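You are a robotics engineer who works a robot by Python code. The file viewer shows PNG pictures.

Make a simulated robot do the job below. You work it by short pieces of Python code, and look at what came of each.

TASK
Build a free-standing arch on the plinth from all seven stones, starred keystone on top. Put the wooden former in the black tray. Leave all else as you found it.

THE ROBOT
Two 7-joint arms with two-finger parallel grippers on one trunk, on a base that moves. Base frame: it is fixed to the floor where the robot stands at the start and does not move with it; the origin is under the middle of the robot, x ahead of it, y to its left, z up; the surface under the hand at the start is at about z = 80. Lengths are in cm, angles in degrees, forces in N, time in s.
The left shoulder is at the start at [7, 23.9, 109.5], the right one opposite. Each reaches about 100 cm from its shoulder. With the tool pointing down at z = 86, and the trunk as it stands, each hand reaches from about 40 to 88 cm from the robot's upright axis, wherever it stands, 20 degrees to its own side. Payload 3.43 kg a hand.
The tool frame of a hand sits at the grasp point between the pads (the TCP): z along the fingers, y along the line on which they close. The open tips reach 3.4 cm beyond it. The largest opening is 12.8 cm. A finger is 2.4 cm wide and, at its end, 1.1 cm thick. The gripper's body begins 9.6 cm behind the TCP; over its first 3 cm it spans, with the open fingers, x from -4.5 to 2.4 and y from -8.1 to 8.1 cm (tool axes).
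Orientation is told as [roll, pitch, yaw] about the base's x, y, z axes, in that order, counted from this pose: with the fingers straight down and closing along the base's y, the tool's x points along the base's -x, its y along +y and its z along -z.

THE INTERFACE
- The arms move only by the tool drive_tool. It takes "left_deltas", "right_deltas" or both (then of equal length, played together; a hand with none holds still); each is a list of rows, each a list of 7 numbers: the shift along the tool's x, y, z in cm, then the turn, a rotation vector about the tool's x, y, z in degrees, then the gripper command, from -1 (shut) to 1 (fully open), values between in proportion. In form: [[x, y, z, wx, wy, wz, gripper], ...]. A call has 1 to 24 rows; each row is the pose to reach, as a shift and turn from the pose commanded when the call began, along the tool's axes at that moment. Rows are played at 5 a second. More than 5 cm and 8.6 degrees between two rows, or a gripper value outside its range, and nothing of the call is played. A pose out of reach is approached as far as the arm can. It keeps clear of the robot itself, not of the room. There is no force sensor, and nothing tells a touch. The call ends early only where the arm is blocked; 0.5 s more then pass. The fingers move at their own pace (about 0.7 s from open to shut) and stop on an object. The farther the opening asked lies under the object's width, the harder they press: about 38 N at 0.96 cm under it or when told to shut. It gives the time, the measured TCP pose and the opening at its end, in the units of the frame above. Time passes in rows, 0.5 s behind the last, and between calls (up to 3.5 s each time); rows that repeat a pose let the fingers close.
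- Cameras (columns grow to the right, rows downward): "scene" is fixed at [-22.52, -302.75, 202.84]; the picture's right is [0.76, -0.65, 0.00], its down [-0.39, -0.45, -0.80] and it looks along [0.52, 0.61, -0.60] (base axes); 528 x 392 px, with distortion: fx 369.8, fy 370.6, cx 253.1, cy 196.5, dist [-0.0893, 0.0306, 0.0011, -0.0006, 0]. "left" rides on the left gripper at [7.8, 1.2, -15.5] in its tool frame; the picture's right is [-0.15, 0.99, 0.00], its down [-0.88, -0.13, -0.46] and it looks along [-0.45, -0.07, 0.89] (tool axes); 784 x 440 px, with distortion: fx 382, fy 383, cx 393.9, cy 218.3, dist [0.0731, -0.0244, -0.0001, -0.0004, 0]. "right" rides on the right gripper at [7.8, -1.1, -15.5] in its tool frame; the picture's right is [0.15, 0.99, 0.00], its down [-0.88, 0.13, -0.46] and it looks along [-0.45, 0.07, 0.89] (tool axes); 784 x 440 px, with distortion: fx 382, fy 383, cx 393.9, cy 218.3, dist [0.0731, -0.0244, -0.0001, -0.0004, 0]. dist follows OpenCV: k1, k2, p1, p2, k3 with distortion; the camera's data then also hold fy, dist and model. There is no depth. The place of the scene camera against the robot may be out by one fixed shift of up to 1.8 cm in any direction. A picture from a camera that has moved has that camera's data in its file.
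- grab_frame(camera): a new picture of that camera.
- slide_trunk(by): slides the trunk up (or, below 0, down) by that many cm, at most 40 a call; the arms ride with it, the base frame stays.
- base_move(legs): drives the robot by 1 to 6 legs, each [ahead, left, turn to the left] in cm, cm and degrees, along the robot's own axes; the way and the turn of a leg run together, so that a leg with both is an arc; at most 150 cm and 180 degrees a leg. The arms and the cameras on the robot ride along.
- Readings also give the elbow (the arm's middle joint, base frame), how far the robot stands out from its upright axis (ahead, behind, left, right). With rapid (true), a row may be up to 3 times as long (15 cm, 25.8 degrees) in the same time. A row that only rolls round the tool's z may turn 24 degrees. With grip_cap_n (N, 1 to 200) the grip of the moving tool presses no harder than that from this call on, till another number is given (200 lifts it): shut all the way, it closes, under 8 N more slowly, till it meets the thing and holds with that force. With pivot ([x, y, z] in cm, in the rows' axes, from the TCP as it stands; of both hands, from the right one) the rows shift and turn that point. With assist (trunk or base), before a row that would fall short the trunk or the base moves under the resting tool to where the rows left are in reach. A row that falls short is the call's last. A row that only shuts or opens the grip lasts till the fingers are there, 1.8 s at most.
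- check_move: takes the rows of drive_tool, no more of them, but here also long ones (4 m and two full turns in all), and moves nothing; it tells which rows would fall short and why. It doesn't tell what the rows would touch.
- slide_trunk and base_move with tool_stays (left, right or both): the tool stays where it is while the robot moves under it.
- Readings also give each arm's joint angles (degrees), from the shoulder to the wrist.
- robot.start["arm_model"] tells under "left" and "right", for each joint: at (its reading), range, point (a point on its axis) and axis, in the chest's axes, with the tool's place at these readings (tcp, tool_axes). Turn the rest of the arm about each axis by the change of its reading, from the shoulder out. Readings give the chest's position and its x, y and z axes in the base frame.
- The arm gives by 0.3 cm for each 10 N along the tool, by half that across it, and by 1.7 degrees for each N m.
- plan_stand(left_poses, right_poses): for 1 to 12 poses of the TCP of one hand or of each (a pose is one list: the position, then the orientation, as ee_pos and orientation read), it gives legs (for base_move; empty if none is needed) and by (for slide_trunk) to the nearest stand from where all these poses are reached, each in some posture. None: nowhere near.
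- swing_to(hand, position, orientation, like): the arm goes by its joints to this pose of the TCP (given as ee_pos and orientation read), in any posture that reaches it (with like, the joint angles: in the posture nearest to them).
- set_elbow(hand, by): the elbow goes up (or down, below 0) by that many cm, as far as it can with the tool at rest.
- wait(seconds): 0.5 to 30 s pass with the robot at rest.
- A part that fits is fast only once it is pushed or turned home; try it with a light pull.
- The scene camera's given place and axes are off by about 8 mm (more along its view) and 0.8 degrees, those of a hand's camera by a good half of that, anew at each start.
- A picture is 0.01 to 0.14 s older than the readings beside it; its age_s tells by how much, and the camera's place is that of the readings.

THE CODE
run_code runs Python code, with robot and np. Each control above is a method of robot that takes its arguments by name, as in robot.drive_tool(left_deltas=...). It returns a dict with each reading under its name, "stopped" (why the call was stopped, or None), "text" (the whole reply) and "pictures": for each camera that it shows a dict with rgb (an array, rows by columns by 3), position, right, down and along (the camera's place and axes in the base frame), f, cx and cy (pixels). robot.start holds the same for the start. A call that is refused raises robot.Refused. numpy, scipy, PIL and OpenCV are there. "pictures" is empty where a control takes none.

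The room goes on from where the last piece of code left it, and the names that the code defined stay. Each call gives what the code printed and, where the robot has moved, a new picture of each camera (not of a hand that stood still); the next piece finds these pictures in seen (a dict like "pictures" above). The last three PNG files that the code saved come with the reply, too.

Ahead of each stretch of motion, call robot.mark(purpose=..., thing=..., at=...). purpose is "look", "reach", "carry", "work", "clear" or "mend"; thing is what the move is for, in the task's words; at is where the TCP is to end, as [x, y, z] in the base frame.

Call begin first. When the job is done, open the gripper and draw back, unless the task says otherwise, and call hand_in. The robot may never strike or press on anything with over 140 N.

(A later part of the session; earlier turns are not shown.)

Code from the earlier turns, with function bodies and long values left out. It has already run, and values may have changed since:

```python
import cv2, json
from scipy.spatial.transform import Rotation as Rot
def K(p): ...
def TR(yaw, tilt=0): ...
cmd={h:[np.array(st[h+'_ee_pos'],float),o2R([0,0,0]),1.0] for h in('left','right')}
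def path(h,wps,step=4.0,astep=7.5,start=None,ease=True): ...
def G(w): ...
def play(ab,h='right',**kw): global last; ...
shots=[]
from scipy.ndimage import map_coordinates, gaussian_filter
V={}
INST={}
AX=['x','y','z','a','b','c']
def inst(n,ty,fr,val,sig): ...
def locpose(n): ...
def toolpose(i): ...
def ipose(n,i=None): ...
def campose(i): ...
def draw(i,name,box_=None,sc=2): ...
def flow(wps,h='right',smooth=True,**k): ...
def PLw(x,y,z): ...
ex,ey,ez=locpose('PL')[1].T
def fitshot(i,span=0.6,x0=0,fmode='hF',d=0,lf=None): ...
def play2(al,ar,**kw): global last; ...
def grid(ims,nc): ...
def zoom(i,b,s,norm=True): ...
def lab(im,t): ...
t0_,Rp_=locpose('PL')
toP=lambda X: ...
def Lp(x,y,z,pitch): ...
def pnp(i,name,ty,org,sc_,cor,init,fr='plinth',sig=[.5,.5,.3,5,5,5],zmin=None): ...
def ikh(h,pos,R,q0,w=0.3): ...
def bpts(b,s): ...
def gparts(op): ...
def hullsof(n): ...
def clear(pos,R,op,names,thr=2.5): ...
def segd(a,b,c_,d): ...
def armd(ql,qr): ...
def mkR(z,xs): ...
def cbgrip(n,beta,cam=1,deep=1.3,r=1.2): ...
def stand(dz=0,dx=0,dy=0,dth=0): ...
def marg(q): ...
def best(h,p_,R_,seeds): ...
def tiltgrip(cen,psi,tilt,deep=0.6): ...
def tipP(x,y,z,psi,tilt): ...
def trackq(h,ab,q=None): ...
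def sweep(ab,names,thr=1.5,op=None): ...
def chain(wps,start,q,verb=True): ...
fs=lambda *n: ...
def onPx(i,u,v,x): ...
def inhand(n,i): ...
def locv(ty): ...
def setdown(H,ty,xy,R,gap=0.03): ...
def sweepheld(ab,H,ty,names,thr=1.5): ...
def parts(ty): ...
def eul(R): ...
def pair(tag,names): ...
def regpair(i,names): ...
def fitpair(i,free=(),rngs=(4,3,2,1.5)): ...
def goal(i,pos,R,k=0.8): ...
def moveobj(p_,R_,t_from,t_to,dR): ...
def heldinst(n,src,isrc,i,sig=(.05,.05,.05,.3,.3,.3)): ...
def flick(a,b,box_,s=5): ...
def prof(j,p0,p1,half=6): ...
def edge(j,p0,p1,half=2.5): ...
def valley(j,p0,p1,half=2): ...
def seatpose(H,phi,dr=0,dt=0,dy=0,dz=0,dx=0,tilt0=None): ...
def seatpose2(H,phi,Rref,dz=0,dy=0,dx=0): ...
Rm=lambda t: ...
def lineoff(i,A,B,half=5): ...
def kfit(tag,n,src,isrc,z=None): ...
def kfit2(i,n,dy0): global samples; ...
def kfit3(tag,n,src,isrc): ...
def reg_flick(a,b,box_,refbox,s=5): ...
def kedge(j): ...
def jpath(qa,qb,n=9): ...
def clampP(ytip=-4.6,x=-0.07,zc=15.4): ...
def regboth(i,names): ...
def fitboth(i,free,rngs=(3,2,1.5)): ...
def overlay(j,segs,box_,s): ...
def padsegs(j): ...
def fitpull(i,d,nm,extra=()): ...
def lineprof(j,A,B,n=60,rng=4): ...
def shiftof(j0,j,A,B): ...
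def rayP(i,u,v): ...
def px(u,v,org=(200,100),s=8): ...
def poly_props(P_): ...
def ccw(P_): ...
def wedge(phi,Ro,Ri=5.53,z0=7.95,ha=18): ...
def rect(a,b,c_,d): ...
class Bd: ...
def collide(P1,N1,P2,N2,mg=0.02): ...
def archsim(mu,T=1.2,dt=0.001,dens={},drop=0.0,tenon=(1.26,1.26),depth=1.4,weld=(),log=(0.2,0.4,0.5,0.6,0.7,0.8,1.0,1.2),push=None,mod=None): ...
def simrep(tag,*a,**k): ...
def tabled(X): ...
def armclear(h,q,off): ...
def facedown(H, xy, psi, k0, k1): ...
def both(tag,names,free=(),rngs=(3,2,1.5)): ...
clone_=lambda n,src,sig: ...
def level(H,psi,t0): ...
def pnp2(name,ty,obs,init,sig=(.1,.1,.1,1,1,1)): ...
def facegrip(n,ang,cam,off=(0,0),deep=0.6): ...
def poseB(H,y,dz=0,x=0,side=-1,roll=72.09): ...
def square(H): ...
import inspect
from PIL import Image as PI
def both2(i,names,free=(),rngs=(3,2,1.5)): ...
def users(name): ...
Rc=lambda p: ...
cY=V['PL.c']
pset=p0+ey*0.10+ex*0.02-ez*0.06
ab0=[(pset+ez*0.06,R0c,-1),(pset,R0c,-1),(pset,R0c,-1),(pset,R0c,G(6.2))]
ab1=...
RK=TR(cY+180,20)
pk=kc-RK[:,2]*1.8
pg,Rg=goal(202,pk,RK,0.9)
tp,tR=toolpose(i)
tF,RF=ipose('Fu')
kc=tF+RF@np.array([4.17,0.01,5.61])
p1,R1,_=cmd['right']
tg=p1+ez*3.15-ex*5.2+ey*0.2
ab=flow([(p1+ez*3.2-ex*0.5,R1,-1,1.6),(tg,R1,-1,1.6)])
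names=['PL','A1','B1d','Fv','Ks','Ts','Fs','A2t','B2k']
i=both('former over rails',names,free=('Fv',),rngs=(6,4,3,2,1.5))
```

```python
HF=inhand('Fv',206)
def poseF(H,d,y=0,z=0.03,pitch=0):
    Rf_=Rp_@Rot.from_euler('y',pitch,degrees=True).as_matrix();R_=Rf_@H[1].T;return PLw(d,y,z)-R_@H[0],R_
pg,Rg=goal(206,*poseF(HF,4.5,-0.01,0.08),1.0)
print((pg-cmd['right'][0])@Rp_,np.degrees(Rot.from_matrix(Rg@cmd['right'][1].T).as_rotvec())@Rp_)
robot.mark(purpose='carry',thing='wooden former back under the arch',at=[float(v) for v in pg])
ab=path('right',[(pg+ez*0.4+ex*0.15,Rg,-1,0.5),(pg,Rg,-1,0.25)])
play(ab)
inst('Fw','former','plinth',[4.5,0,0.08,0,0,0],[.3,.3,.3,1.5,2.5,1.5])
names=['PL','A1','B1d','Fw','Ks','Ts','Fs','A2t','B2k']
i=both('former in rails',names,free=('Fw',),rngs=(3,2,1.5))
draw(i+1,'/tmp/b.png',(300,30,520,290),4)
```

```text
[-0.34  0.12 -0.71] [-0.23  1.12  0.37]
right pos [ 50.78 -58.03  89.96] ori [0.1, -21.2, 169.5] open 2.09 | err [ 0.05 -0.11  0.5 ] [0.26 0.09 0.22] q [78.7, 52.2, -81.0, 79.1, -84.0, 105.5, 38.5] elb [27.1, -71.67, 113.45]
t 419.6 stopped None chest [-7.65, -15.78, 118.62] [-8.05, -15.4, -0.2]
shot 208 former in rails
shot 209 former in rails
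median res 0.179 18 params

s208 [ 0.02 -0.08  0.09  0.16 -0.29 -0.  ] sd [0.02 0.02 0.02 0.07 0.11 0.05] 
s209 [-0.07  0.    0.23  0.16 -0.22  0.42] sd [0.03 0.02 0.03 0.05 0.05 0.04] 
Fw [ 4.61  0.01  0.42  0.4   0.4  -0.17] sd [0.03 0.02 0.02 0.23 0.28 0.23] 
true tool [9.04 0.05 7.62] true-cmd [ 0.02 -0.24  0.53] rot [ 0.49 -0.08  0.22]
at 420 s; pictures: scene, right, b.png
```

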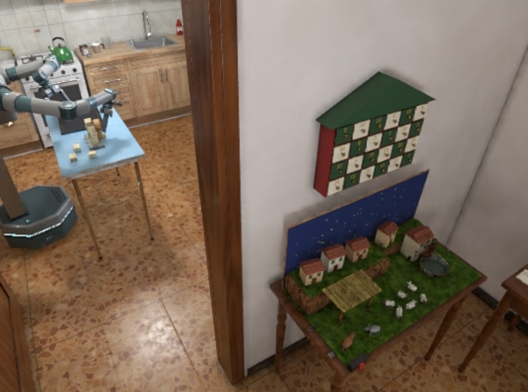

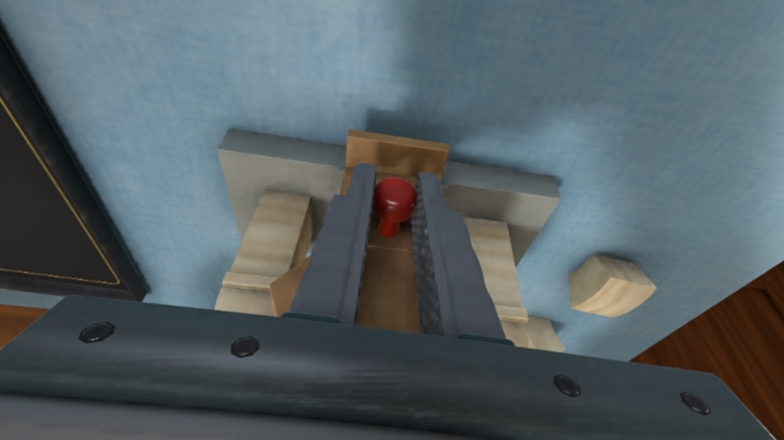

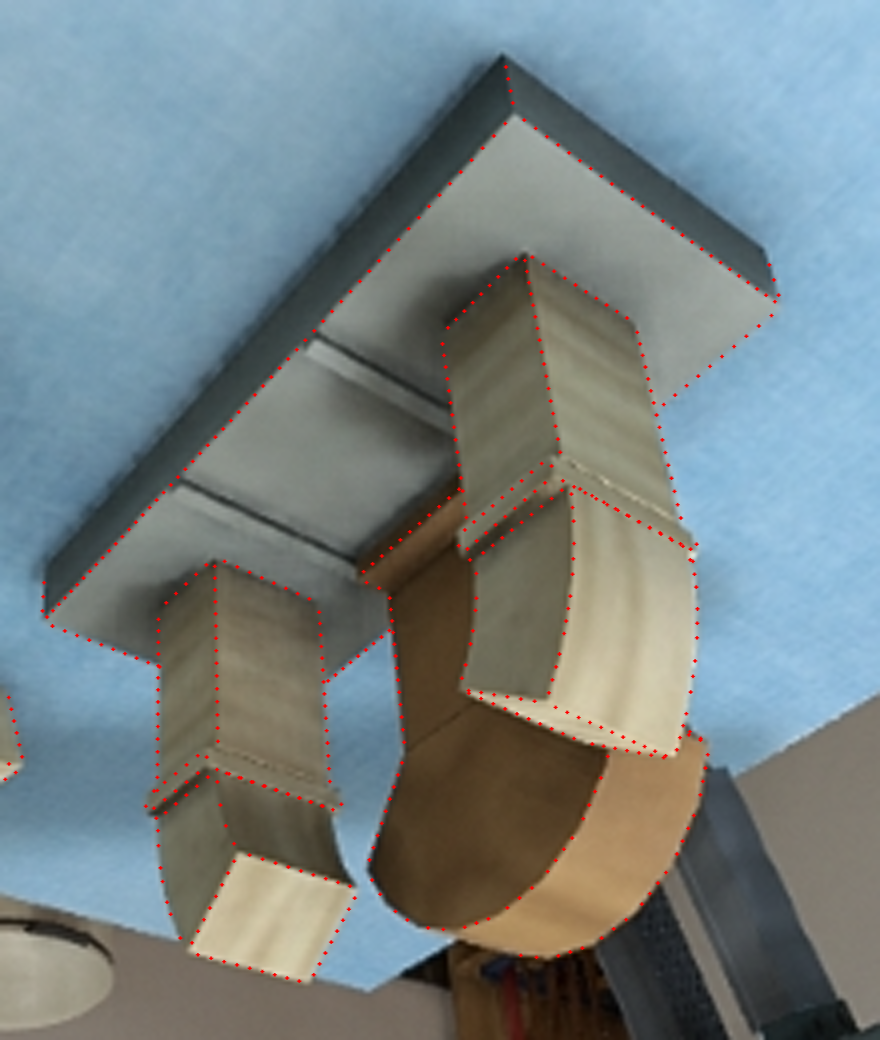

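```python
for n,v in INST.items():
    if v['ty']=='former': print(n,[round(V[n+'.'+k],2) for k in AX])
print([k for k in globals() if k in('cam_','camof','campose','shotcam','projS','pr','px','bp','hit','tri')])
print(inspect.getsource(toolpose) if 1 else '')
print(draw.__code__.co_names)
PI.fromarray(zoom(209,(330,100,430,190),10)).save('/tmp/a.png')
PI.fromarray(zoom(190,(320,210,460,330),7)).save('/tmp/b.png')
```

```text
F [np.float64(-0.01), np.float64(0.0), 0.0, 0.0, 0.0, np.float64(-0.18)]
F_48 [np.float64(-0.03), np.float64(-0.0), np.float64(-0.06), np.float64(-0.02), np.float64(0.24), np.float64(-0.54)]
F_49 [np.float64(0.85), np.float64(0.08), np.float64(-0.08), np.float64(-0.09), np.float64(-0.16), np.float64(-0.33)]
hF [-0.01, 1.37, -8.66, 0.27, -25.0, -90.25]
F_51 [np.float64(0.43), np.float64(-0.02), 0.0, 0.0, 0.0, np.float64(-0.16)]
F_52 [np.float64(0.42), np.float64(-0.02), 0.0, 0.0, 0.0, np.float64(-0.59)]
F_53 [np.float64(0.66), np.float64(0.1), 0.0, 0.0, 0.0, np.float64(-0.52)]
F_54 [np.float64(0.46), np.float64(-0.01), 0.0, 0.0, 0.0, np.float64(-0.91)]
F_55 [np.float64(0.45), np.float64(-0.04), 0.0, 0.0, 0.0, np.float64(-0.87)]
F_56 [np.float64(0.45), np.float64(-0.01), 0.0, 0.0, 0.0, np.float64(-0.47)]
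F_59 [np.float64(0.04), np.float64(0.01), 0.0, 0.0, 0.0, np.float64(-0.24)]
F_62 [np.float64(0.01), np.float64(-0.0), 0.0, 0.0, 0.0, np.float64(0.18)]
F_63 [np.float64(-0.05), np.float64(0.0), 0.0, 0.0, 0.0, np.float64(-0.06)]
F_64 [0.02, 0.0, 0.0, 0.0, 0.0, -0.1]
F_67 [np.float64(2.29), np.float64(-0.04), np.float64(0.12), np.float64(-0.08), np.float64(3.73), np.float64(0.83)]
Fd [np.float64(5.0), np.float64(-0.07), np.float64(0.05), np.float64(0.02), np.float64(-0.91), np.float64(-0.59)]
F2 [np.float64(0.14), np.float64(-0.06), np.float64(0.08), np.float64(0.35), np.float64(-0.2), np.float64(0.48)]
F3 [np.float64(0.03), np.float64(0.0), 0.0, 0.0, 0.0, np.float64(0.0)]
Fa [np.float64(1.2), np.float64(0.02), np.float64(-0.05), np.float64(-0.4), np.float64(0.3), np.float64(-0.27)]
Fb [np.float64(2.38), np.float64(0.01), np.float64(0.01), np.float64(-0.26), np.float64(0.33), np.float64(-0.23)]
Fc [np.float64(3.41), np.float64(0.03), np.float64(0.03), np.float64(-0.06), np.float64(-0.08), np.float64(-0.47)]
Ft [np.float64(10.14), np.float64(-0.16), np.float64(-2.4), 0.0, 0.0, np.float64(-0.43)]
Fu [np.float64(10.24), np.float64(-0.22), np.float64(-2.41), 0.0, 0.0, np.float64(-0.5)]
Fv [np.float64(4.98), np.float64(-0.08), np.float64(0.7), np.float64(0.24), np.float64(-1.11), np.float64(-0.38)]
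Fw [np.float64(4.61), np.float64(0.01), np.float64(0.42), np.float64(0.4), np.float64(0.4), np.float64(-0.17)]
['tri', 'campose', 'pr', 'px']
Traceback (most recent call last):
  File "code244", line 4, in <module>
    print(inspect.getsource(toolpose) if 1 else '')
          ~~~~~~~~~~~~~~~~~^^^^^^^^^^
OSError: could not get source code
at 420 s; pictures: none, as the robot has not moved
```

```python
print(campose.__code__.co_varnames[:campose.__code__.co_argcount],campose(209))
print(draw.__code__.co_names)
PI.fromarray(zoom(209,(330,100,430,190),10)).save('/tmp/a.png')
PI.fromarray(zoom(190,(320,210,460,330),7)).save('/tmp/b.png')
PI.fromarray(zoom(208,(310,120,480,220),7)).save('/tmp/c.png')
```

```text
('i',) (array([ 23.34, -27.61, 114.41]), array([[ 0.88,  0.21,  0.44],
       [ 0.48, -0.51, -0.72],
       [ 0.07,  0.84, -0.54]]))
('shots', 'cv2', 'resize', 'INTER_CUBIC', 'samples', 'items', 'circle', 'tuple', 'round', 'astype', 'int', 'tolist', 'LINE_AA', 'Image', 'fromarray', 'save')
at 420 s; pictures: a.png, b.png, c.png
```

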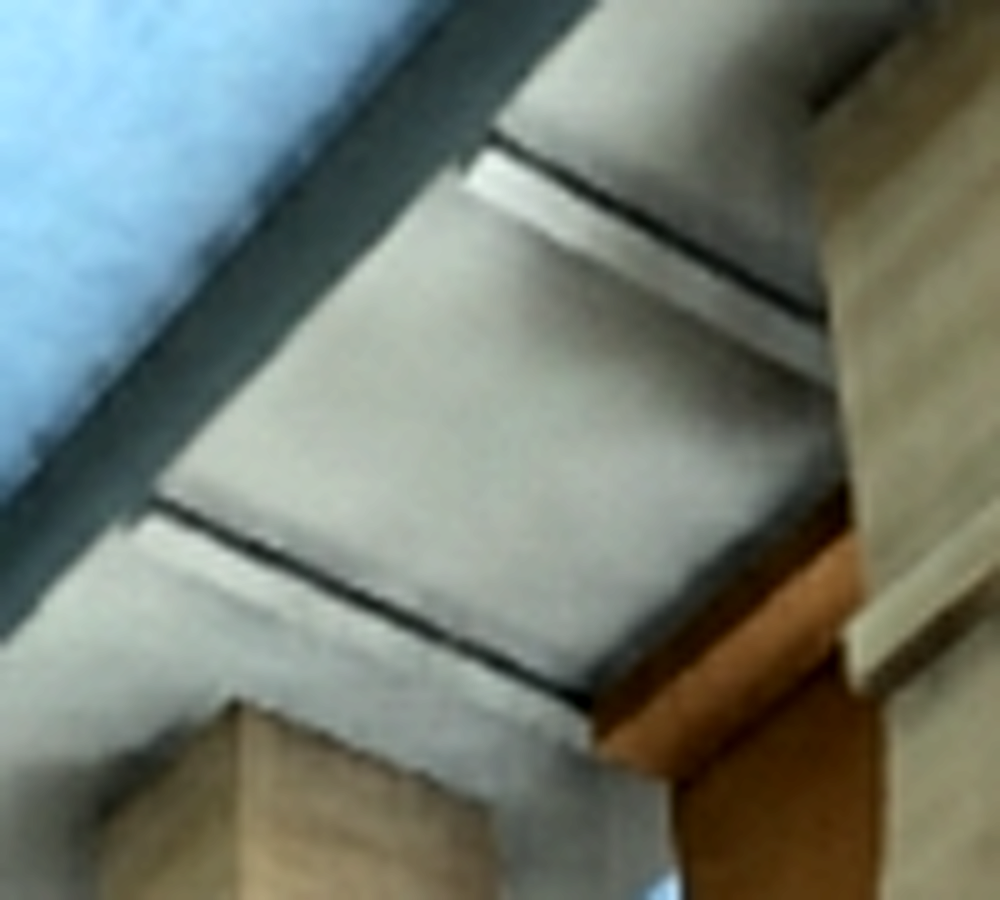

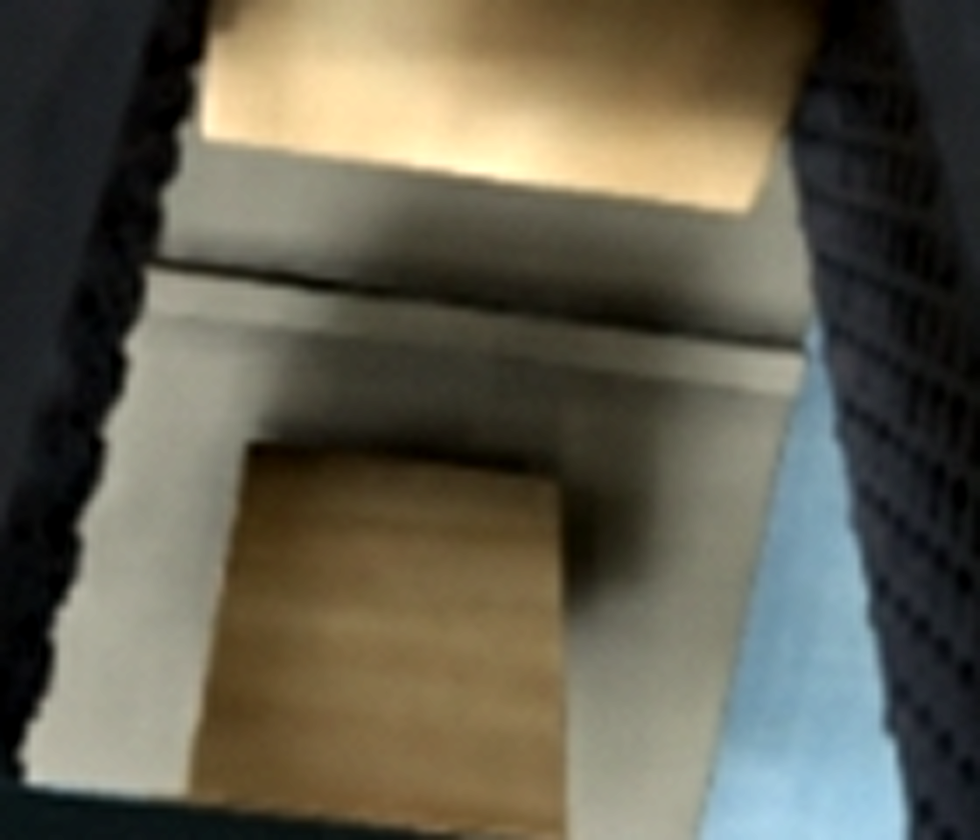

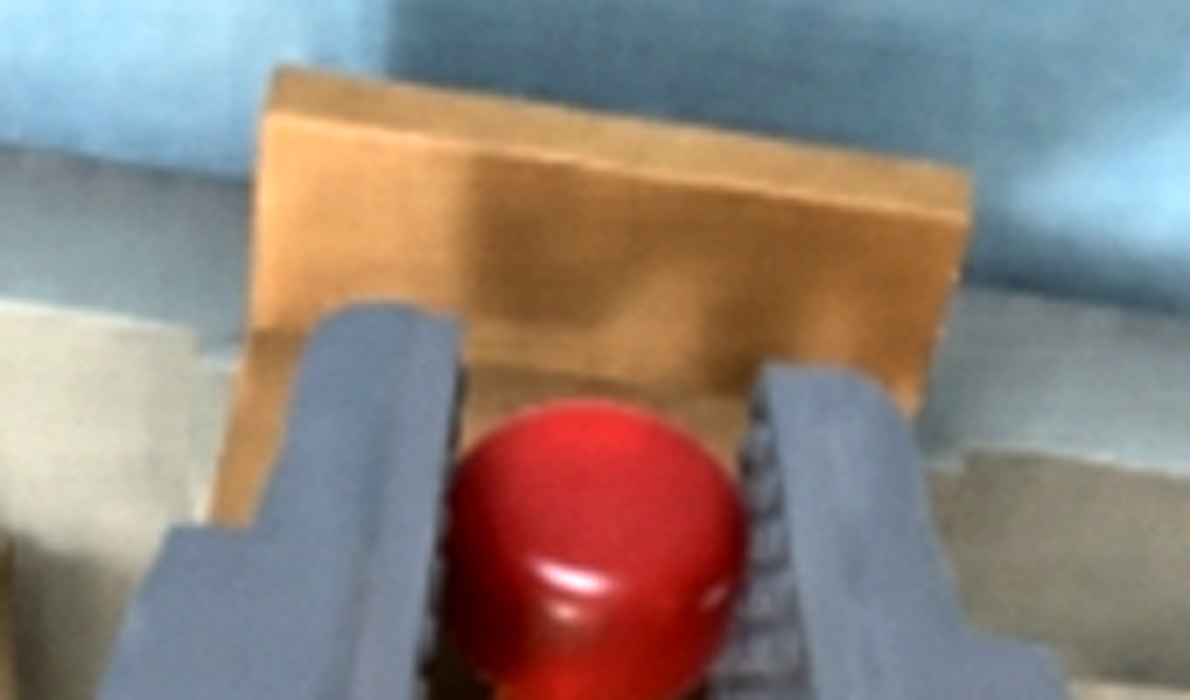

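```python
def rayS(j,u,v):
    p_=shots[j]['p'];c_,Rw=campose(j)
    n=cv2.undistortPointsIter(np.array([[[u,v]]],float),K(p_),np.array(p_['dist']),None,None,(3,50,1e-9))[0,0]
    t0,R0_=locpose('PL');return R0_.T@(c_-t0),R0_.T@(Rw@np.array([n[0],n[1],1.]))
def hitS(j,u,v,ax,val):
    o,d=rayS(j,u,v);return o+d*(val-o[ax])/d[ax]
def projS(j,X):
    p_=shots[j]['p'];c_,Rw=campose(j);t0,R0_=locpose('PL');c=((np.atleast_2d(np.array(X,float))@R0_.T+t0)-c_)@Rw
    return cv2.projectPoints(c,np.zeros(3),np.zeros(3),K(p_),np.array(p_['dist']))[0][:,0]
zz=lambda b,s,u,v:(b[0]+(u+.5)/s-.5,b[1]+(v+.5)/s-.5)
for nm,u,v in(('-in bot',157,490),('-in top',155,510),('-out top',128,533),('-out bot',125,517),('+out bot',493,127),('+out top',492,146),('+in top',464,182),('+in bot',462,165)):
    print(nm,hitS(209,*zz((330,100),10,u,v),0,-4.97))
print('foot rear corner bottom/top',hitS(209,*zz((330,100),10,590,700),0,1.62),hitS(209,*zz((330,100),10,597,745),0,1.62))
for nm,u,v in(('+out top',196,350),('+out bot',196,328),('-out top',968,468),('-out bot',970,448)):
    print(nm,hitS(208,*zz((310,120),7,u,v),0,4.97))
for u,v in((300,292),(700,342),(300,333),(700,385),(300,280),(700,332)): print(hitS(190,*zz((320,210),7,u,v),2,0.3),hitS(190,*zz((320,210),7,u,v),2,0.))
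print('foot front corners',[hitS(208,*zz((310,120),7,u,v),0,8.64) for u,v in((277,63),(262,112),(972,172),(971,220))])
```

```text
-in bot [-4.97 -2.94  0.15]
-in top [-4.97 -2.98  0.43]
-out top [-4.97 -3.57  0.34]
-out bot [-4.97 -3.64  0.03]
+out bot [-4.97  3.69  0.11]
+out top [-4.97  3.65  0.36]
+in top [-4.97  3.14  0.45]
+in bot [-4.97  3.13  0.17]
foot rear corner bottom/top [ 1.62 -3.05  0.15] [ 1.62 -2.99  0.94]
+out top [4.97 3.67 0.33]
+out bot [4.97 3.72 0.02]
-out top [ 4.97 -3.7   0.41]
-out bot [ 4.97 -3.73  0.12]
[1.65 3.19 0.3 ] [1.65 3.36 0.  ]
[-3.52  3.19  0.3 ] [-3.57  3.36  0.  ]
[1.59 3.78 0.3 ] [1.59 3.95 0.  ]
[-3.62  3.82  0.3 ] [-3.67  3.99  0.  ]
[1.67 3.02 0.3 ] [1.67 3.18 0.  ]
[-3.49  3.05  0.3 ] [-3.54  3.21  0.  ]
foot front corners [array([8.64, 3.01, 0.83]), array([8.64, 3.04, 1.51]), array([ 8.64, -2.82,  0.88]), array([ 8.64, -2.79,  1.53])]
at 420 s; pictures: none, as the robot has not moved
```

```python
def edge_u(j,u0,v,rng=4):
    im=shots[j]['p']['rgb'].astype(float);us=np.arange(u0-rng,u0+rng,.05)
    s_=np.array([map_coordinates(im[...,0]-im[...,2],[np.full(len(us),v+dv),us],order=3) for dv in(-1,0,1)]).mean(0)
    lum=np.array([map_coordinates(im.mean(2),[np.full(len(us),v+dv),us],order=3) for dv in(-1,0,1)]).mean(0)
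    a,b=s_[:15].mean(),s_[-15:].mean();k=np.argmin(abs(s_-(a+b)/2));return us[k]
for j,zt in((208,1.0),(206,1.3),(204,-1.65)):
    print(j)
    for v in(140,148,156,163):
        X1=hitS(j,edge_u(j,347-(v-140)*0.09,v),v,2,zt);v2=v+13
        X2=hitS(j,edge_u(j,448-(v2-152)*0.27,v2),v2,2,zt);print(X1,X2,'w',round(X1[1]-X2[1],2),'c',round((X1[1]+X2[1])/2,3))
im=zoom(208,(320,120,480,215),8);
def mark_(im,j,b,s,X,col=(255,0,0)):
    for u,v in projS(j,X): cv2.circle(im,(int(round((u-b[0]+.5)*s-.5)),int(round((v-b[1]+.5)*s-.5))),1,col,-1)
im=np.ascontiguousarray(im)
for sg in(1,-1):
    P_=[(4.97,sg*y,z) for y in np.linspace(3.1,3.7,7) for z in(0.3,)]+[(4.97,sg*y,0) for y in np.linspace(3.7,5,14)]+[(x,sg*3.7,.3) for x in np.linspace(2,4.97,20)]+[(x,sg*3.1,.3) for x in np.linspace(2,4.97,20)]
    mark_(im,208,(320,120),8,P_)
PI.fromarray(im).save('/tmp/a.png')
```

```text
208
[7.94 3.11 1.  ] [ 8.1  -2.92  1.  ] w 6.03 c 0.098
[7.36 3.13 1.  ] [ 7.49 -2.92  1.  ] w 6.05 c 0.102
[6.75 3.11 1.  ] [ 6.85 -2.91  1.  ] w 6.03 c 0.1
[6.2  3.12 1.  ] [ 6.28 -2.96  1.  ] w 6.08 c 0.081
206
[8.26 3.02 1.3 ] [ 8.39 -3.02  1.3 ] w 6.03 c 0.001
[7.68 3.03 1.3 ] [ 7.79 -3.02  1.3 ] w 6.05 c 0.006
[7.08 3.03 1.3 ] [ 7.16 -3.    1.3 ] w 6.03 c 0.012
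[6.54 3.04 1.3 ] [ 6.6  -3.05  1.3 ] w 6.08 c -0.006
204
[13.69  2.82 -1.65] [13.79 -3.21 -1.65] w 6.03 c -0.192
[13.11  2.83 -1.65] [13.18 -3.2  -1.65] w 6.03 c -0.189
[12.51  2.83 -1.65] [12.56 -3.19 -1.65] w 6.01 c -0.18
[11.96  2.88 -1.65] [12.01 -3.33 -1.65] w 6.2 c -0.225
at 420 s; pictures: a.png
```

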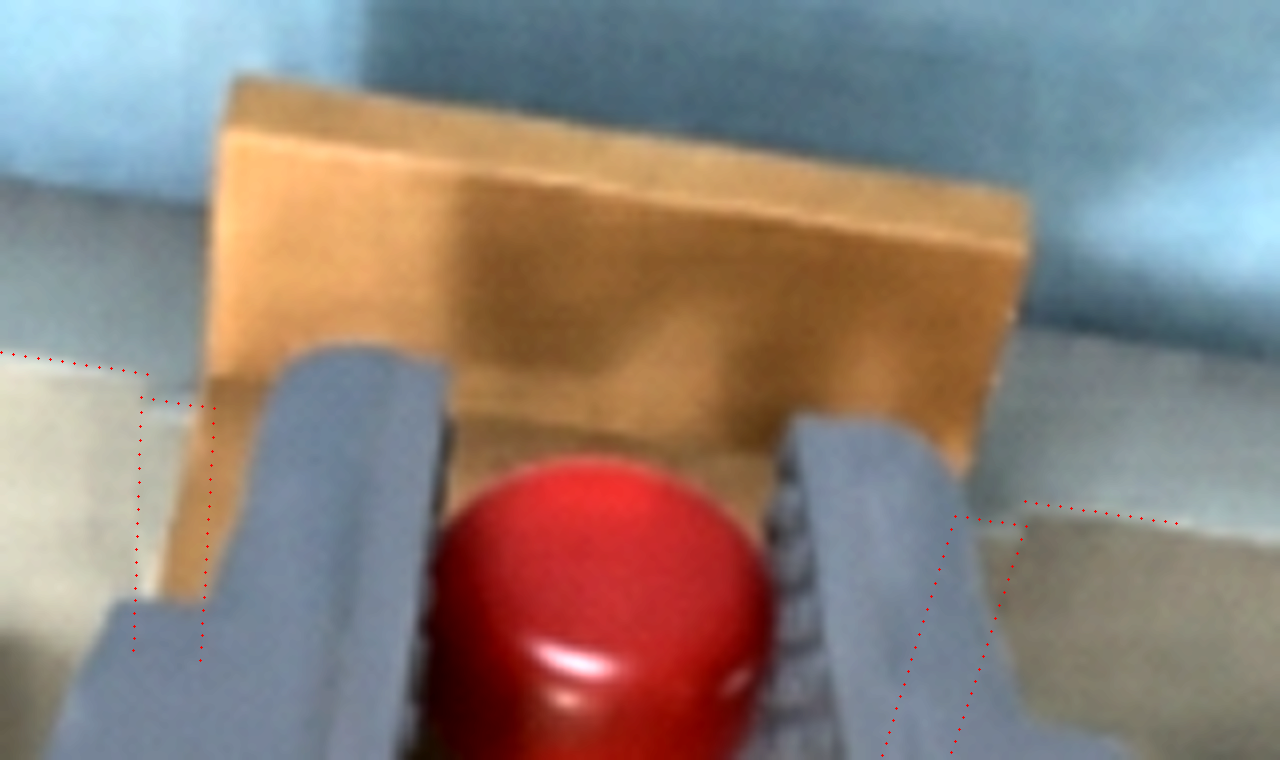

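```python
p1,R1,_=cmd['right']
tg=p1-ey*0.11+ez*0.06
robot.mark(purpose='mend',thing='wooden former back under the arch',at=[float(v) for v in tg])
play([(p1+ez*0.35-ey*0.04,R1,-1),(p1+ez*0.35-ey*0.11,R1,-1),(p1+ez*0.2-ey*0.11,R1,-1),(tg,R1,-1)])
inst('Fx','former','plinth',[4.5,0,0.15,0,0,0],[.3,.3,.3,1.5,2.5,1.5])
names=['PL','A1','B1d','Fx','Ks','Ts','Fs','A2t','B2k']
i=both('former in rails',names,free=('Fx',),rngs=(3,2,1.5))
def footc(j,zt):
    o=[]
    for v in(140,148,156):
        X1=hitS(j,edge_u(j,347-(v-140)*0.09,v),v,2,zt);v2=v+13;X2=hitS(j,edge_u(j,448-(v2-152)*0.27,v2),v2,2,zt);o.append((X1[1]-X2[1],(X1[1]+X2[1])/2))
    return np.mean(o,0)
print(footc(i,0.7))
draw(i+1,'/tmp/b.png',(300,30,520,290),4)
```

```text
right pos [ 50.69 -58.16  89.85] ori [0.2, -21.5, 169.6] open 2.09 | err [-0.02 -0.14  0.33] [0.23 0.4  0.36] q [78.6, 52.2, -81.0, 79.0, -84.0, 105.7, 38.4] elb [27.21, -71.24, 113.47]
t 420.5 stopped None chest [-7.66, -15.78, 118.61] [-8.06, -15.4, -0.2]
shot 210 former in rails
shot 211 former in rails
median res 0.188 18 params

s210 [ 0.08 -0.02  0.06  0.1  -0.26 -0.1 ] sd [0.01 0.02 0.02 0.07 0.1  0.05] 
s211 [-0.06 -0.    0.22  0.15 -0.22  0.41] sd [0.03 0.02 0.03 0.05 0.05 0.04] 
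Fx [ 4.51 -0.06  0.42  0.38  0.6  -0.13] sd [0.03 0.02 0.02 0.23 0.29 0.24] 
true tool [ 8.97 -0.01  7.61] true-cmd [-0.05 -0.19  0.46] rot [0.41 0.13 0.26]
[6.13 0.01]
at 421 s; pictures: scene, b.png
```

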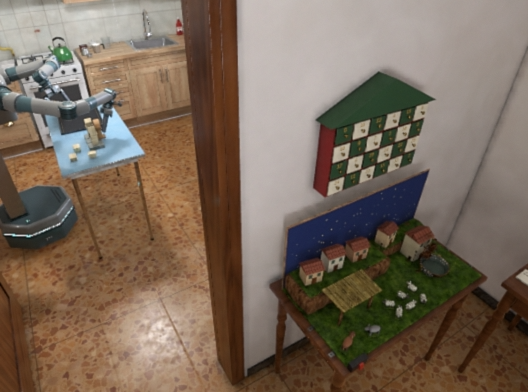

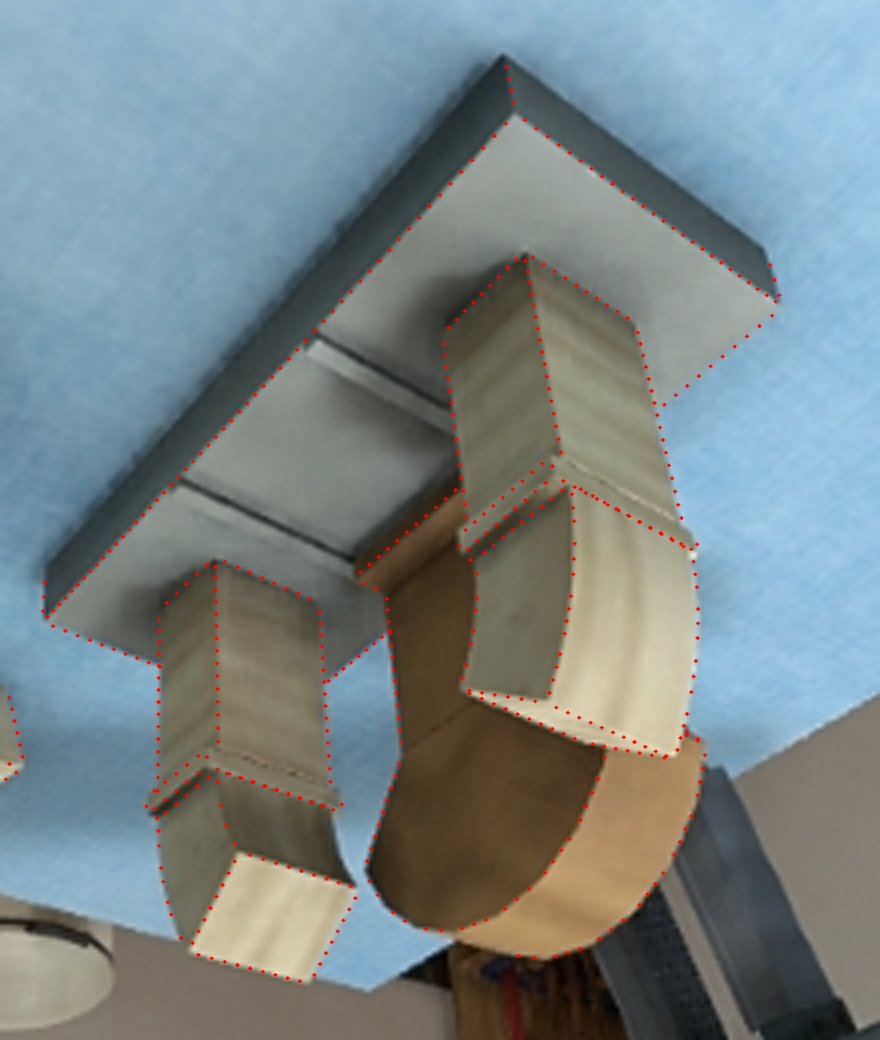

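```python
print([(j,s['cam'],s.get('tag')) for j,s in enumerate(shots) if j>=160 and j<192])
def railview(j,s=5,pad=8,yi=3.1,yo=3.7,h=0.3):
    P_=[(x,sg*y,z) for sg in(1,-1) for x in np.linspace(-4.97,4.97,25) for y,z in((yi,h),(yo,h))]
    uv=projS(j,P_);b=[int(max(0,uv[:,0].min()-pad)),int(max(0,uv[:,1].min()-pad)),int(min(784,uv[:,0].max()+pad)),int(min(440,uv[:,1].max()+pad))]
    im=np.ascontiguousarray(zoom(j,b,s));mark_(im,j,b,s,P_);return im
cands=[j for j in range(158,192) if shots[j]['cam']=='right' and 's%d.x'%j in V]
print(cands)
ims=[]
for j in cands:
    try:
        im=railview(j,2);c_=np.zeros((330,380,3),np.uint8);im=im[:330,:380];c_[:im.shape[0],:im.shape[1]]=im;cv2.putText(c_,str(j),(3,20),0,.7,(0,255,0),2);ims.append(c_)
    except Exception as e: pass
while len(ims)%4: ims.append(ims[0]*0)
PI.fromarray(np.vstack([np.hstack(ims[k:k+4]) for k in range(0,len(ims),4)])).save('/tmp/a.png')
```

```text
[(160, 'right', 'left open'), (161, 'left', 'left open'), (162, 'right', 'after'), (163, 'left', 'after'), (164, 'right', 'heap'), (165, 'left', 'heap'), (166, 'left', 'fall2'), (167, 'right', 'former on table'), (168, 'left', 'former on table'), (169, 'right', 'over floor'), (170, 'right', 'low over floor'), (171, 'right', 'before floor stone'), (172, 'right', 'floor stone gripped'), (173, 'right', 'back'), (174, 'right', 'F low'), (175, 'left', 'F low'), (176, 'right', 'above T'), (177, 'left', 'above T'), (178, 'right', 'T gripped'), (179, 'left', 'T gripped'), (180, 'right', 'T low'), (181, 'left', 'T low'), (182, 'right', 'above K'), (183, 'left', 'above K'), (184, 'right', 'K gripped'), (185, 'left', 'K gripped'), (186, 'right', 'above c1'), (187, 'left', 'above c1'), (188, 'right', 'c1 gripped'), (189, 'left', 'c1 gripped'), (190, 'right', 'B2 over'),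 (191, 'left', 'B2 over')]
[158, 164, 167, 169, 170, 171, 172, 174, 176, 178, 180, 182, 184, 186, 188, 190]
at 421 s; pictures: a.png
```

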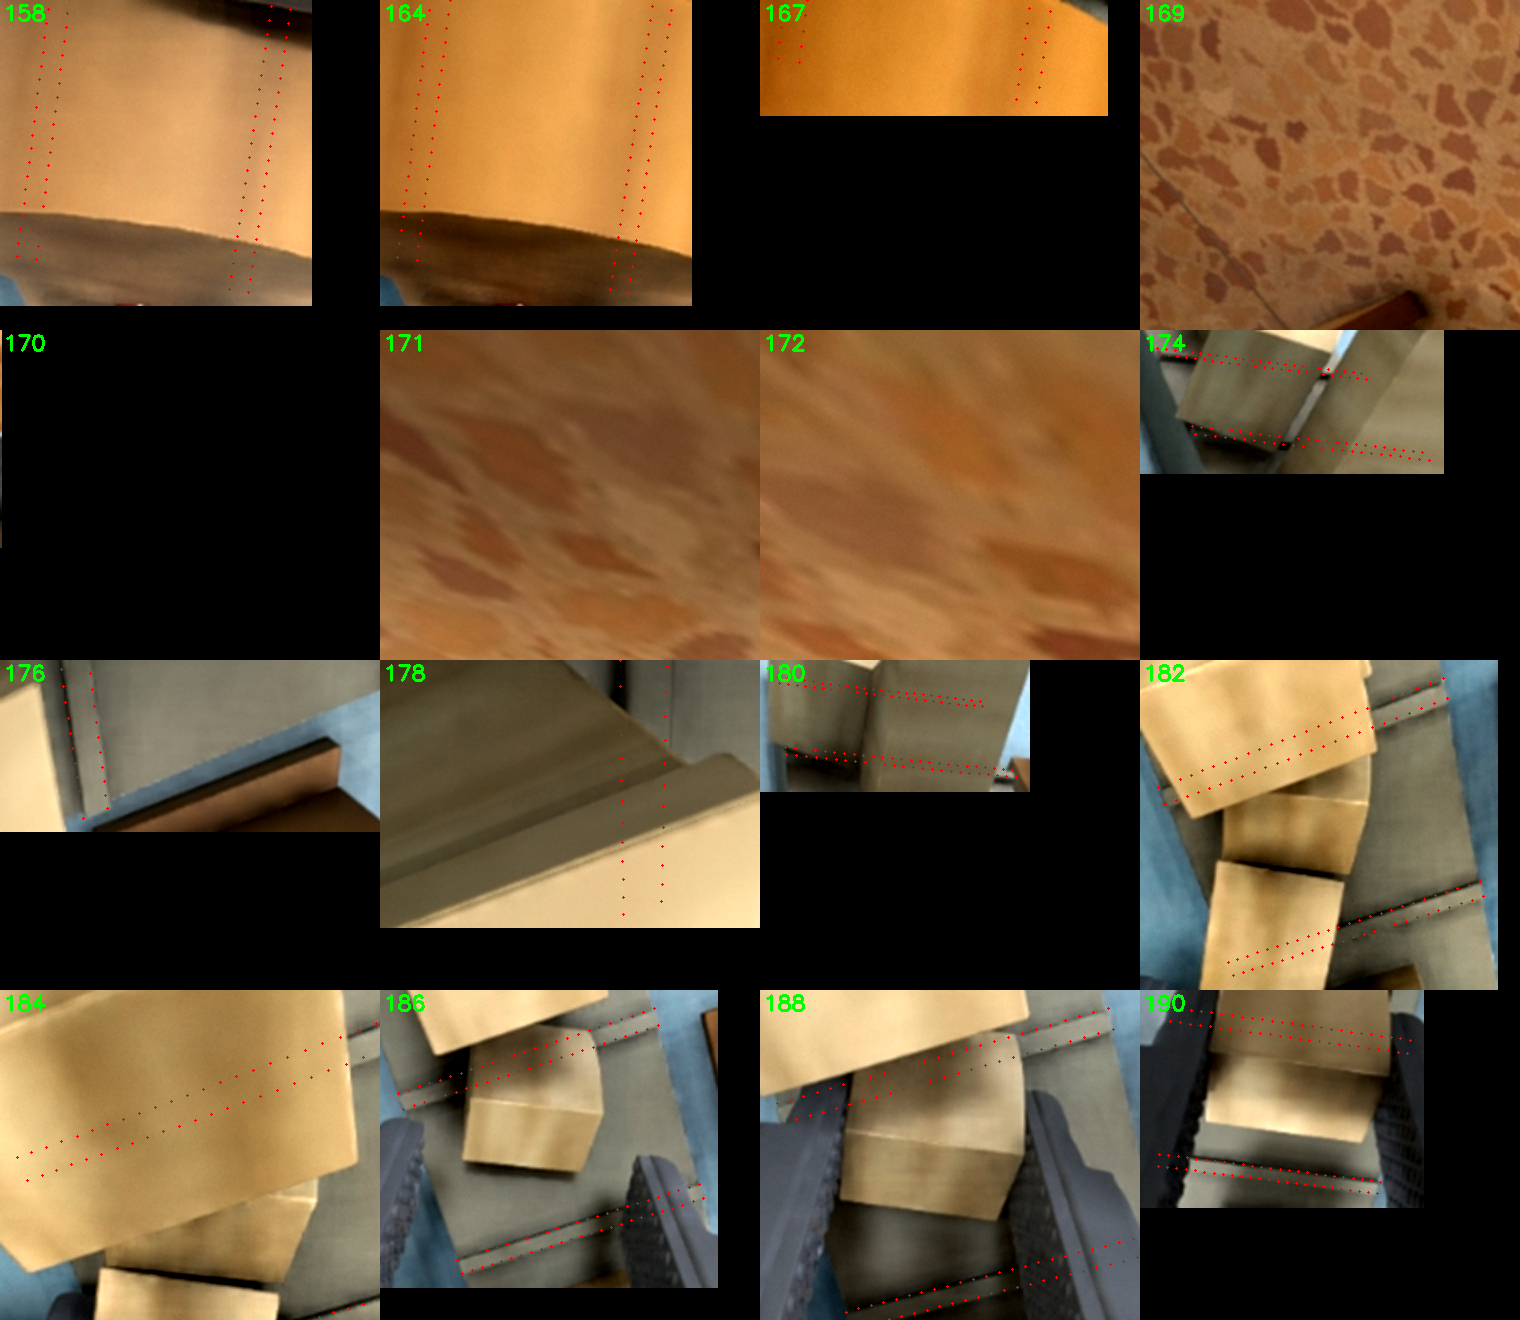

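```python
import matplotlib
matplotlib.use('Agg');import matplotlib.pyplot as plt
def prof(j,xs,ys,z):
    im=shots[j]['p']['rgb'].astype(float).mean(2)
    P_=np.array([(x,y,z) for y in ys for x in xs]);uv=projS(j,P_);return map_coordinates(im,[uv[:,1],uv[:,0]],order=3).reshape(len(ys),-1).mean(1)
fig,ax=plt.subplots(2,2,figsize=(14,9))
for sg,a_,lst in((-1,ax[0],((182,(3,4.5)),(186,(3,4.7)),(188,(2.8,4.7)),(209,(-4.5,-1)),(186,(-4.8,-3.5)))),(1,ax[1],((182,(1,4.5)),(186,(-4.5,0)),(190,(-4.5,2)),(209,(-4.5,-1))))):
    ys=sg*np.arange(2.4,4.4,.02)
    for j,xr in lst:
        pr_=prof(j,np.linspace(*xr,30),ys,0.3);a_[0].plot(abs(ys),pr_/pr_.mean(),label='%d cam%s'%(j,rayS(j,0,0)[0].round(0)));a_[1].plot(abs(ys),np.gradient(pr_/pr_.mean()))
    a_[0].legend();a_[0].grid();a_[1].grid();a_[1].set_xticks(np.arange(2.4,4.4,.2))
plt.tight_layout();plt.savefig('/tmp/a.png',dpi=90)
```

```text
Traceback (most recent call last):
  File "code250", line 1, in <module>
    import matplotlib
ModuleNotFoundError: No module named 'matplotlib'
at 421 s; pictures: none, as the robot has not moved
```

```python
def prof(j,xs,ys,z):
    im=shots[j]['p']['rgb'].astype(float).mean(2)
    P_=np.array([(x,y,z) for y in ys for x in xs]);uv=projS(j,P_);return map_coordinates(im,[uv[:,1],uv[:,0]],order=3).reshape(len(ys),-1).mean(1)
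img=np.full((900,1000,3),255,np.uint8);cols=[(255,0,0),(0,150,0),(0,0,255),(0,0,0),(200,0,200)]
for row,(sg,lst) in enumerate(((-1,((182,(3,4.5)),(186,(3,4.7)),(188,(2.8,4.7)),(209,(-4.5,-1)),(186,(-4.8,-3.5)))),(1,((182,(1,4.5)),(186,(-4.5,0)),(190,(-4.5,2)),(209,(-4.5,-1)))))):
    ys=np.arange(2.4,4.4,.02)
    for g_ in np.arange(2.4,4.4,.1): cv2.line(img,(int((g_-2.4)*500),row*450),(int((g_-2.4)*500),row*450+440),(220,220,220));cv2.putText(img,'%.1f'%g_,(int((g_-2.4)*500),row*450+440),0,.4,(0,0,0))
    for k,(j,xr) in enumerate(lst):
        pr_=prof(j,np.linspace(*xr,30),sg*ys,0.3);pr_=(pr_-pr_.min())/np.ptp(pr_)
        cv2.polylines(img,[np.c_[(ys-2.4)*500,row*450+420-pr_*400].astype(np.int32)],False,cols[k],1,cv2.LINE_AA);cv2.putText(img,'%d %s'%(j,rayS(j,0,0)[0].round(0)),(780,row*450+330+16*k),0,.45,cols[k])
PI.fromarray(img).save('/tmp/a.png')
```

```text
at 421 s; pictures: a.png
```

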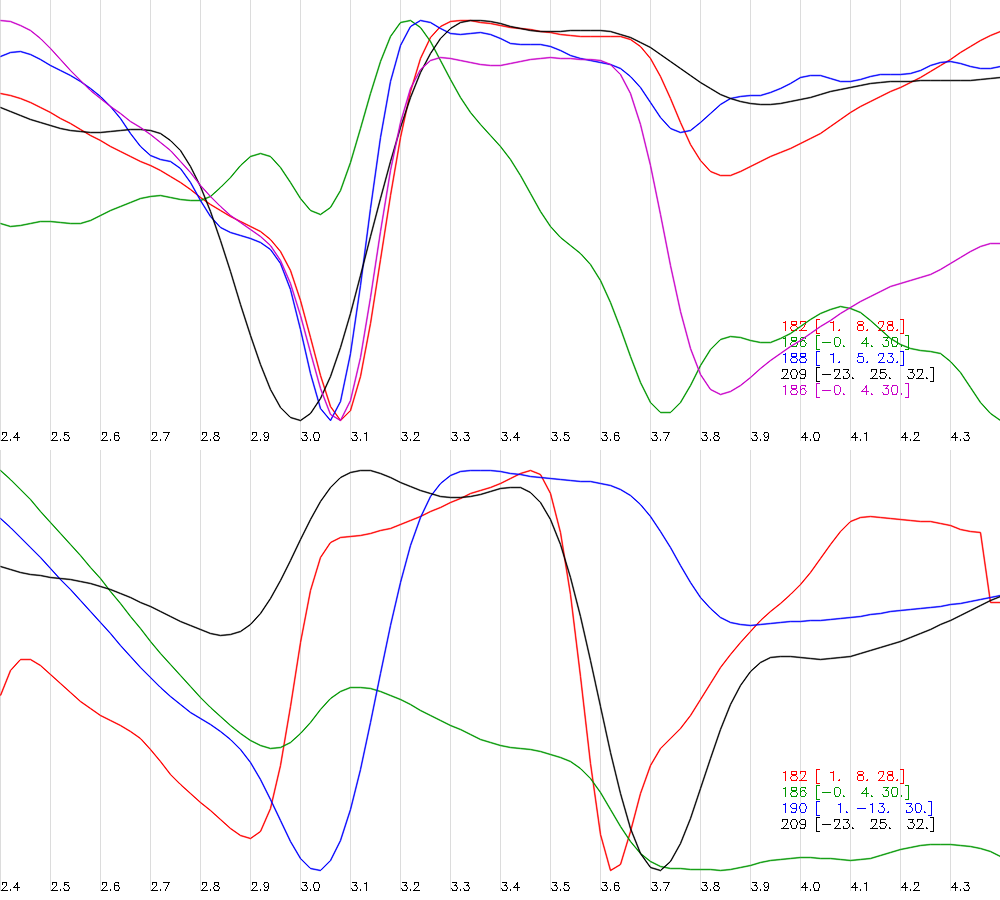

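```python
p1,R1,_=cmd['right']
tg=p1-ey*0.12+ez*0.05
robot.mark(purpose='mend',thing='wooden former back under the arch',at=[float(v) for v in tg])
play([(p1+ez*0.1-ey*0.04,R1,-1),(p1+ez*0.1-ey*0.08,R1,-1),(tg,R1,-1)])
inst('Fy','former','plinth',[4.5,-.1,0.2,0,0,0],[.3,.3,.3,1.5,2.5,1.5])
names=['PL','A1','B1d','Fy','Ks','Ts','Fs','A2t','B2k']
i=both('former in rails',names,free=('Fy',),rngs=(3,2,1.5))
print(footc(i,V['Fy.z']+0.7),footc(210,1.1))
draw(i+1,'/tmp/b.png',(300,30,520,290),4)
```

```text
right pos [ 50.62 -58.39  89.75] ori [0.3, -21.2, 169.6] open 2.09 | err [-0.07 -0.25  0.18] [0.08 0.12 0.4 ] q [78.6, 52.5, -81.0, 79.5, -84.2, 105.4, 38.6] elb [26.9, -71.59, 113.47]
t 421.5 stopped None chest [-7.61, -15.8, 118.59] [-8.06, -15.4, -0.2]
shot 212 former in rails
shot 213 former in rails
median res 0.176 18 params

s212 [-0.07 -0.05  0.03  0.14 -0.29  0.  ] sd [0.01 0.02 0.02 0.07 0.1  0.05] 
s213 [-0.06  0.01  0.23  0.16 -0.22  0.42] sd [0.03 0.02 0.03 0.05 0.05 0.04] 
Fy [ 4.5  -0.16  0.32  0.38  0.54 -0.13] sd [0.03 0.02 0.02 0.24 0.25 0.23] 
true tool [ 8.94 -0.12  7.47] true-cmd [-0.08 -0.18  0.27] rot [ 0.25 -0.14  0.29]
[ 5.99 -0.07] [6.   0.03]
at 421 s; pictures: scene, b.png
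```

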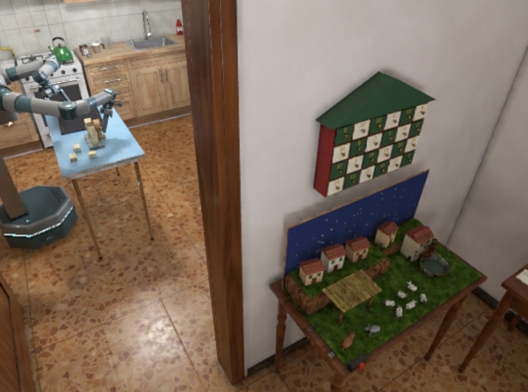

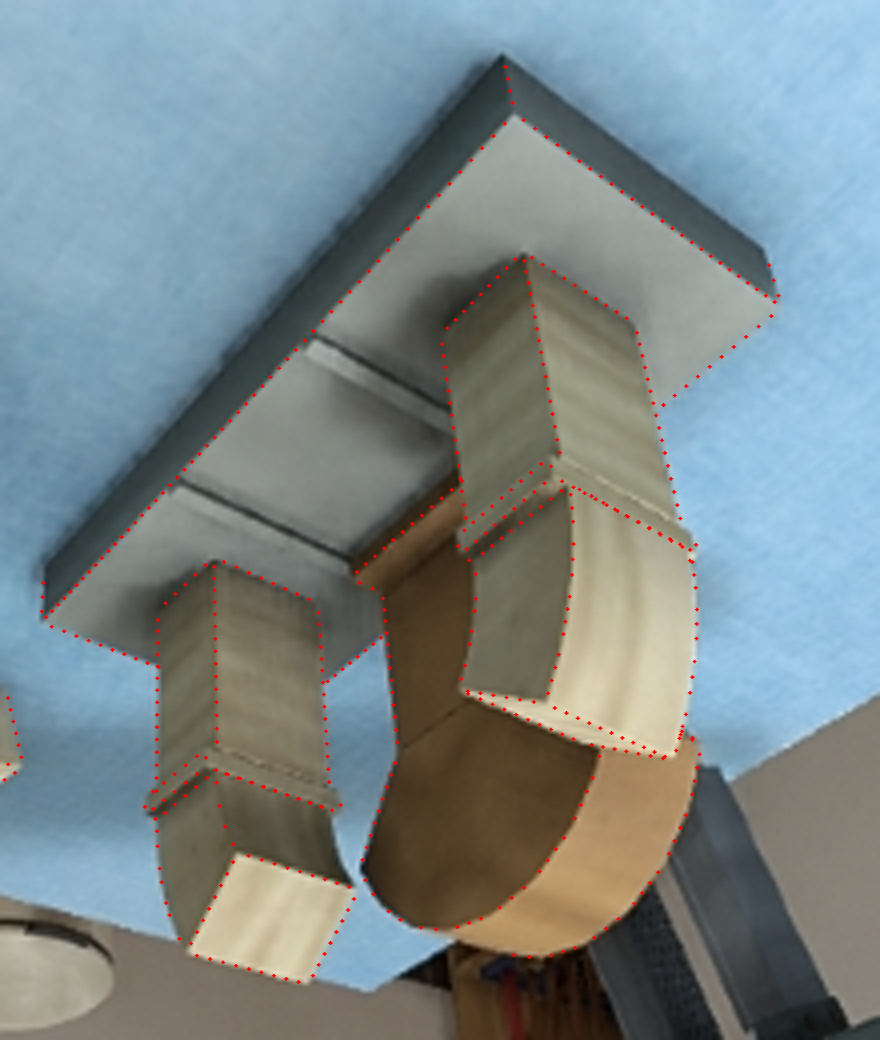

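```python
def adjF(d,dx=0,dy=0,dz=0,rot=(0,0,0)):
    p_,R_,_=cmd['right'];o=PLw(d,0,0);D=Rot.from_rotvec(np.radians(Rp_@np.array(rot,float))).as_matrix()
    return o+D@(p_-o)+dx*ex+dy*ey+dz*ez,D@R_
pg,Rg=adjF(4.5,-0.15,0.01,-0.27,(-0.3,-0.3,0.05))
robot.mark(purpose='carry',thing='wooden former back under the arch',at=[float(v) for v in pg])
play(path('right',[(pg,Rg,-1,0.16)]))
inst('Fz','former','plinth',[4.35,-.1,0.05,0,0,0],[.3,.3,.3,1.5,2.5,1.5])
names=['PL','A1','B1d','Fz','Ks','Ts','Fs','A2t','B2k']
i=both('former down',names,free=('Fz',),rngs=(3,2,1.5))
print(footc(i,V['Fz.z']+0.7))
draw(i+1,'/tmp/b.png',(300,30,520,290),4);draw(i,'/tmp/a.png',(200,110,560,350),4)
```

```text
right pos [ 50.34 -58.28  89.48] ori [0.6, -20.8, 169.4] open 2.09 | err [-0.17 -0.22  0.16] [0.08 0.02 0.25] q [78.4, 52.6, -81.1, 80.2, -84.6, 105.1, 39.0] elb [26.89, -71.66, 113.34]
t 422.3 stopped None chest [-7.62, -15.81, 118.6] [-8.06, -15.4, -0.2]
shot 214 former down
shot 215 former down
median res 0.18 18 params

s214 [ 0.03 -0.    0.03  0.16 -0.29 -0.03] sd [0.01 0.02 0.02 0.07 0.1  0.05] 
s215 [-0.06 -0.    0.23  0.17 -0.22  0.43] sd [0.03 0.02 0.03 0.05 0.05 0.04] 
Fz [ 4.44 -0.17  0.06  0.21 -0.04 -0.11] sd [0.03 0.02 0.02 0.24 0.24 0.23] 
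true tool [ 8.81 -0.09  7.24] true-cmd [-0.02 -0.2   0.29] rot [ 0.26 -0.19  0.31]
[ 5.99 -0.06]
at 422 s; pictures: scene, b.png, a.png
```

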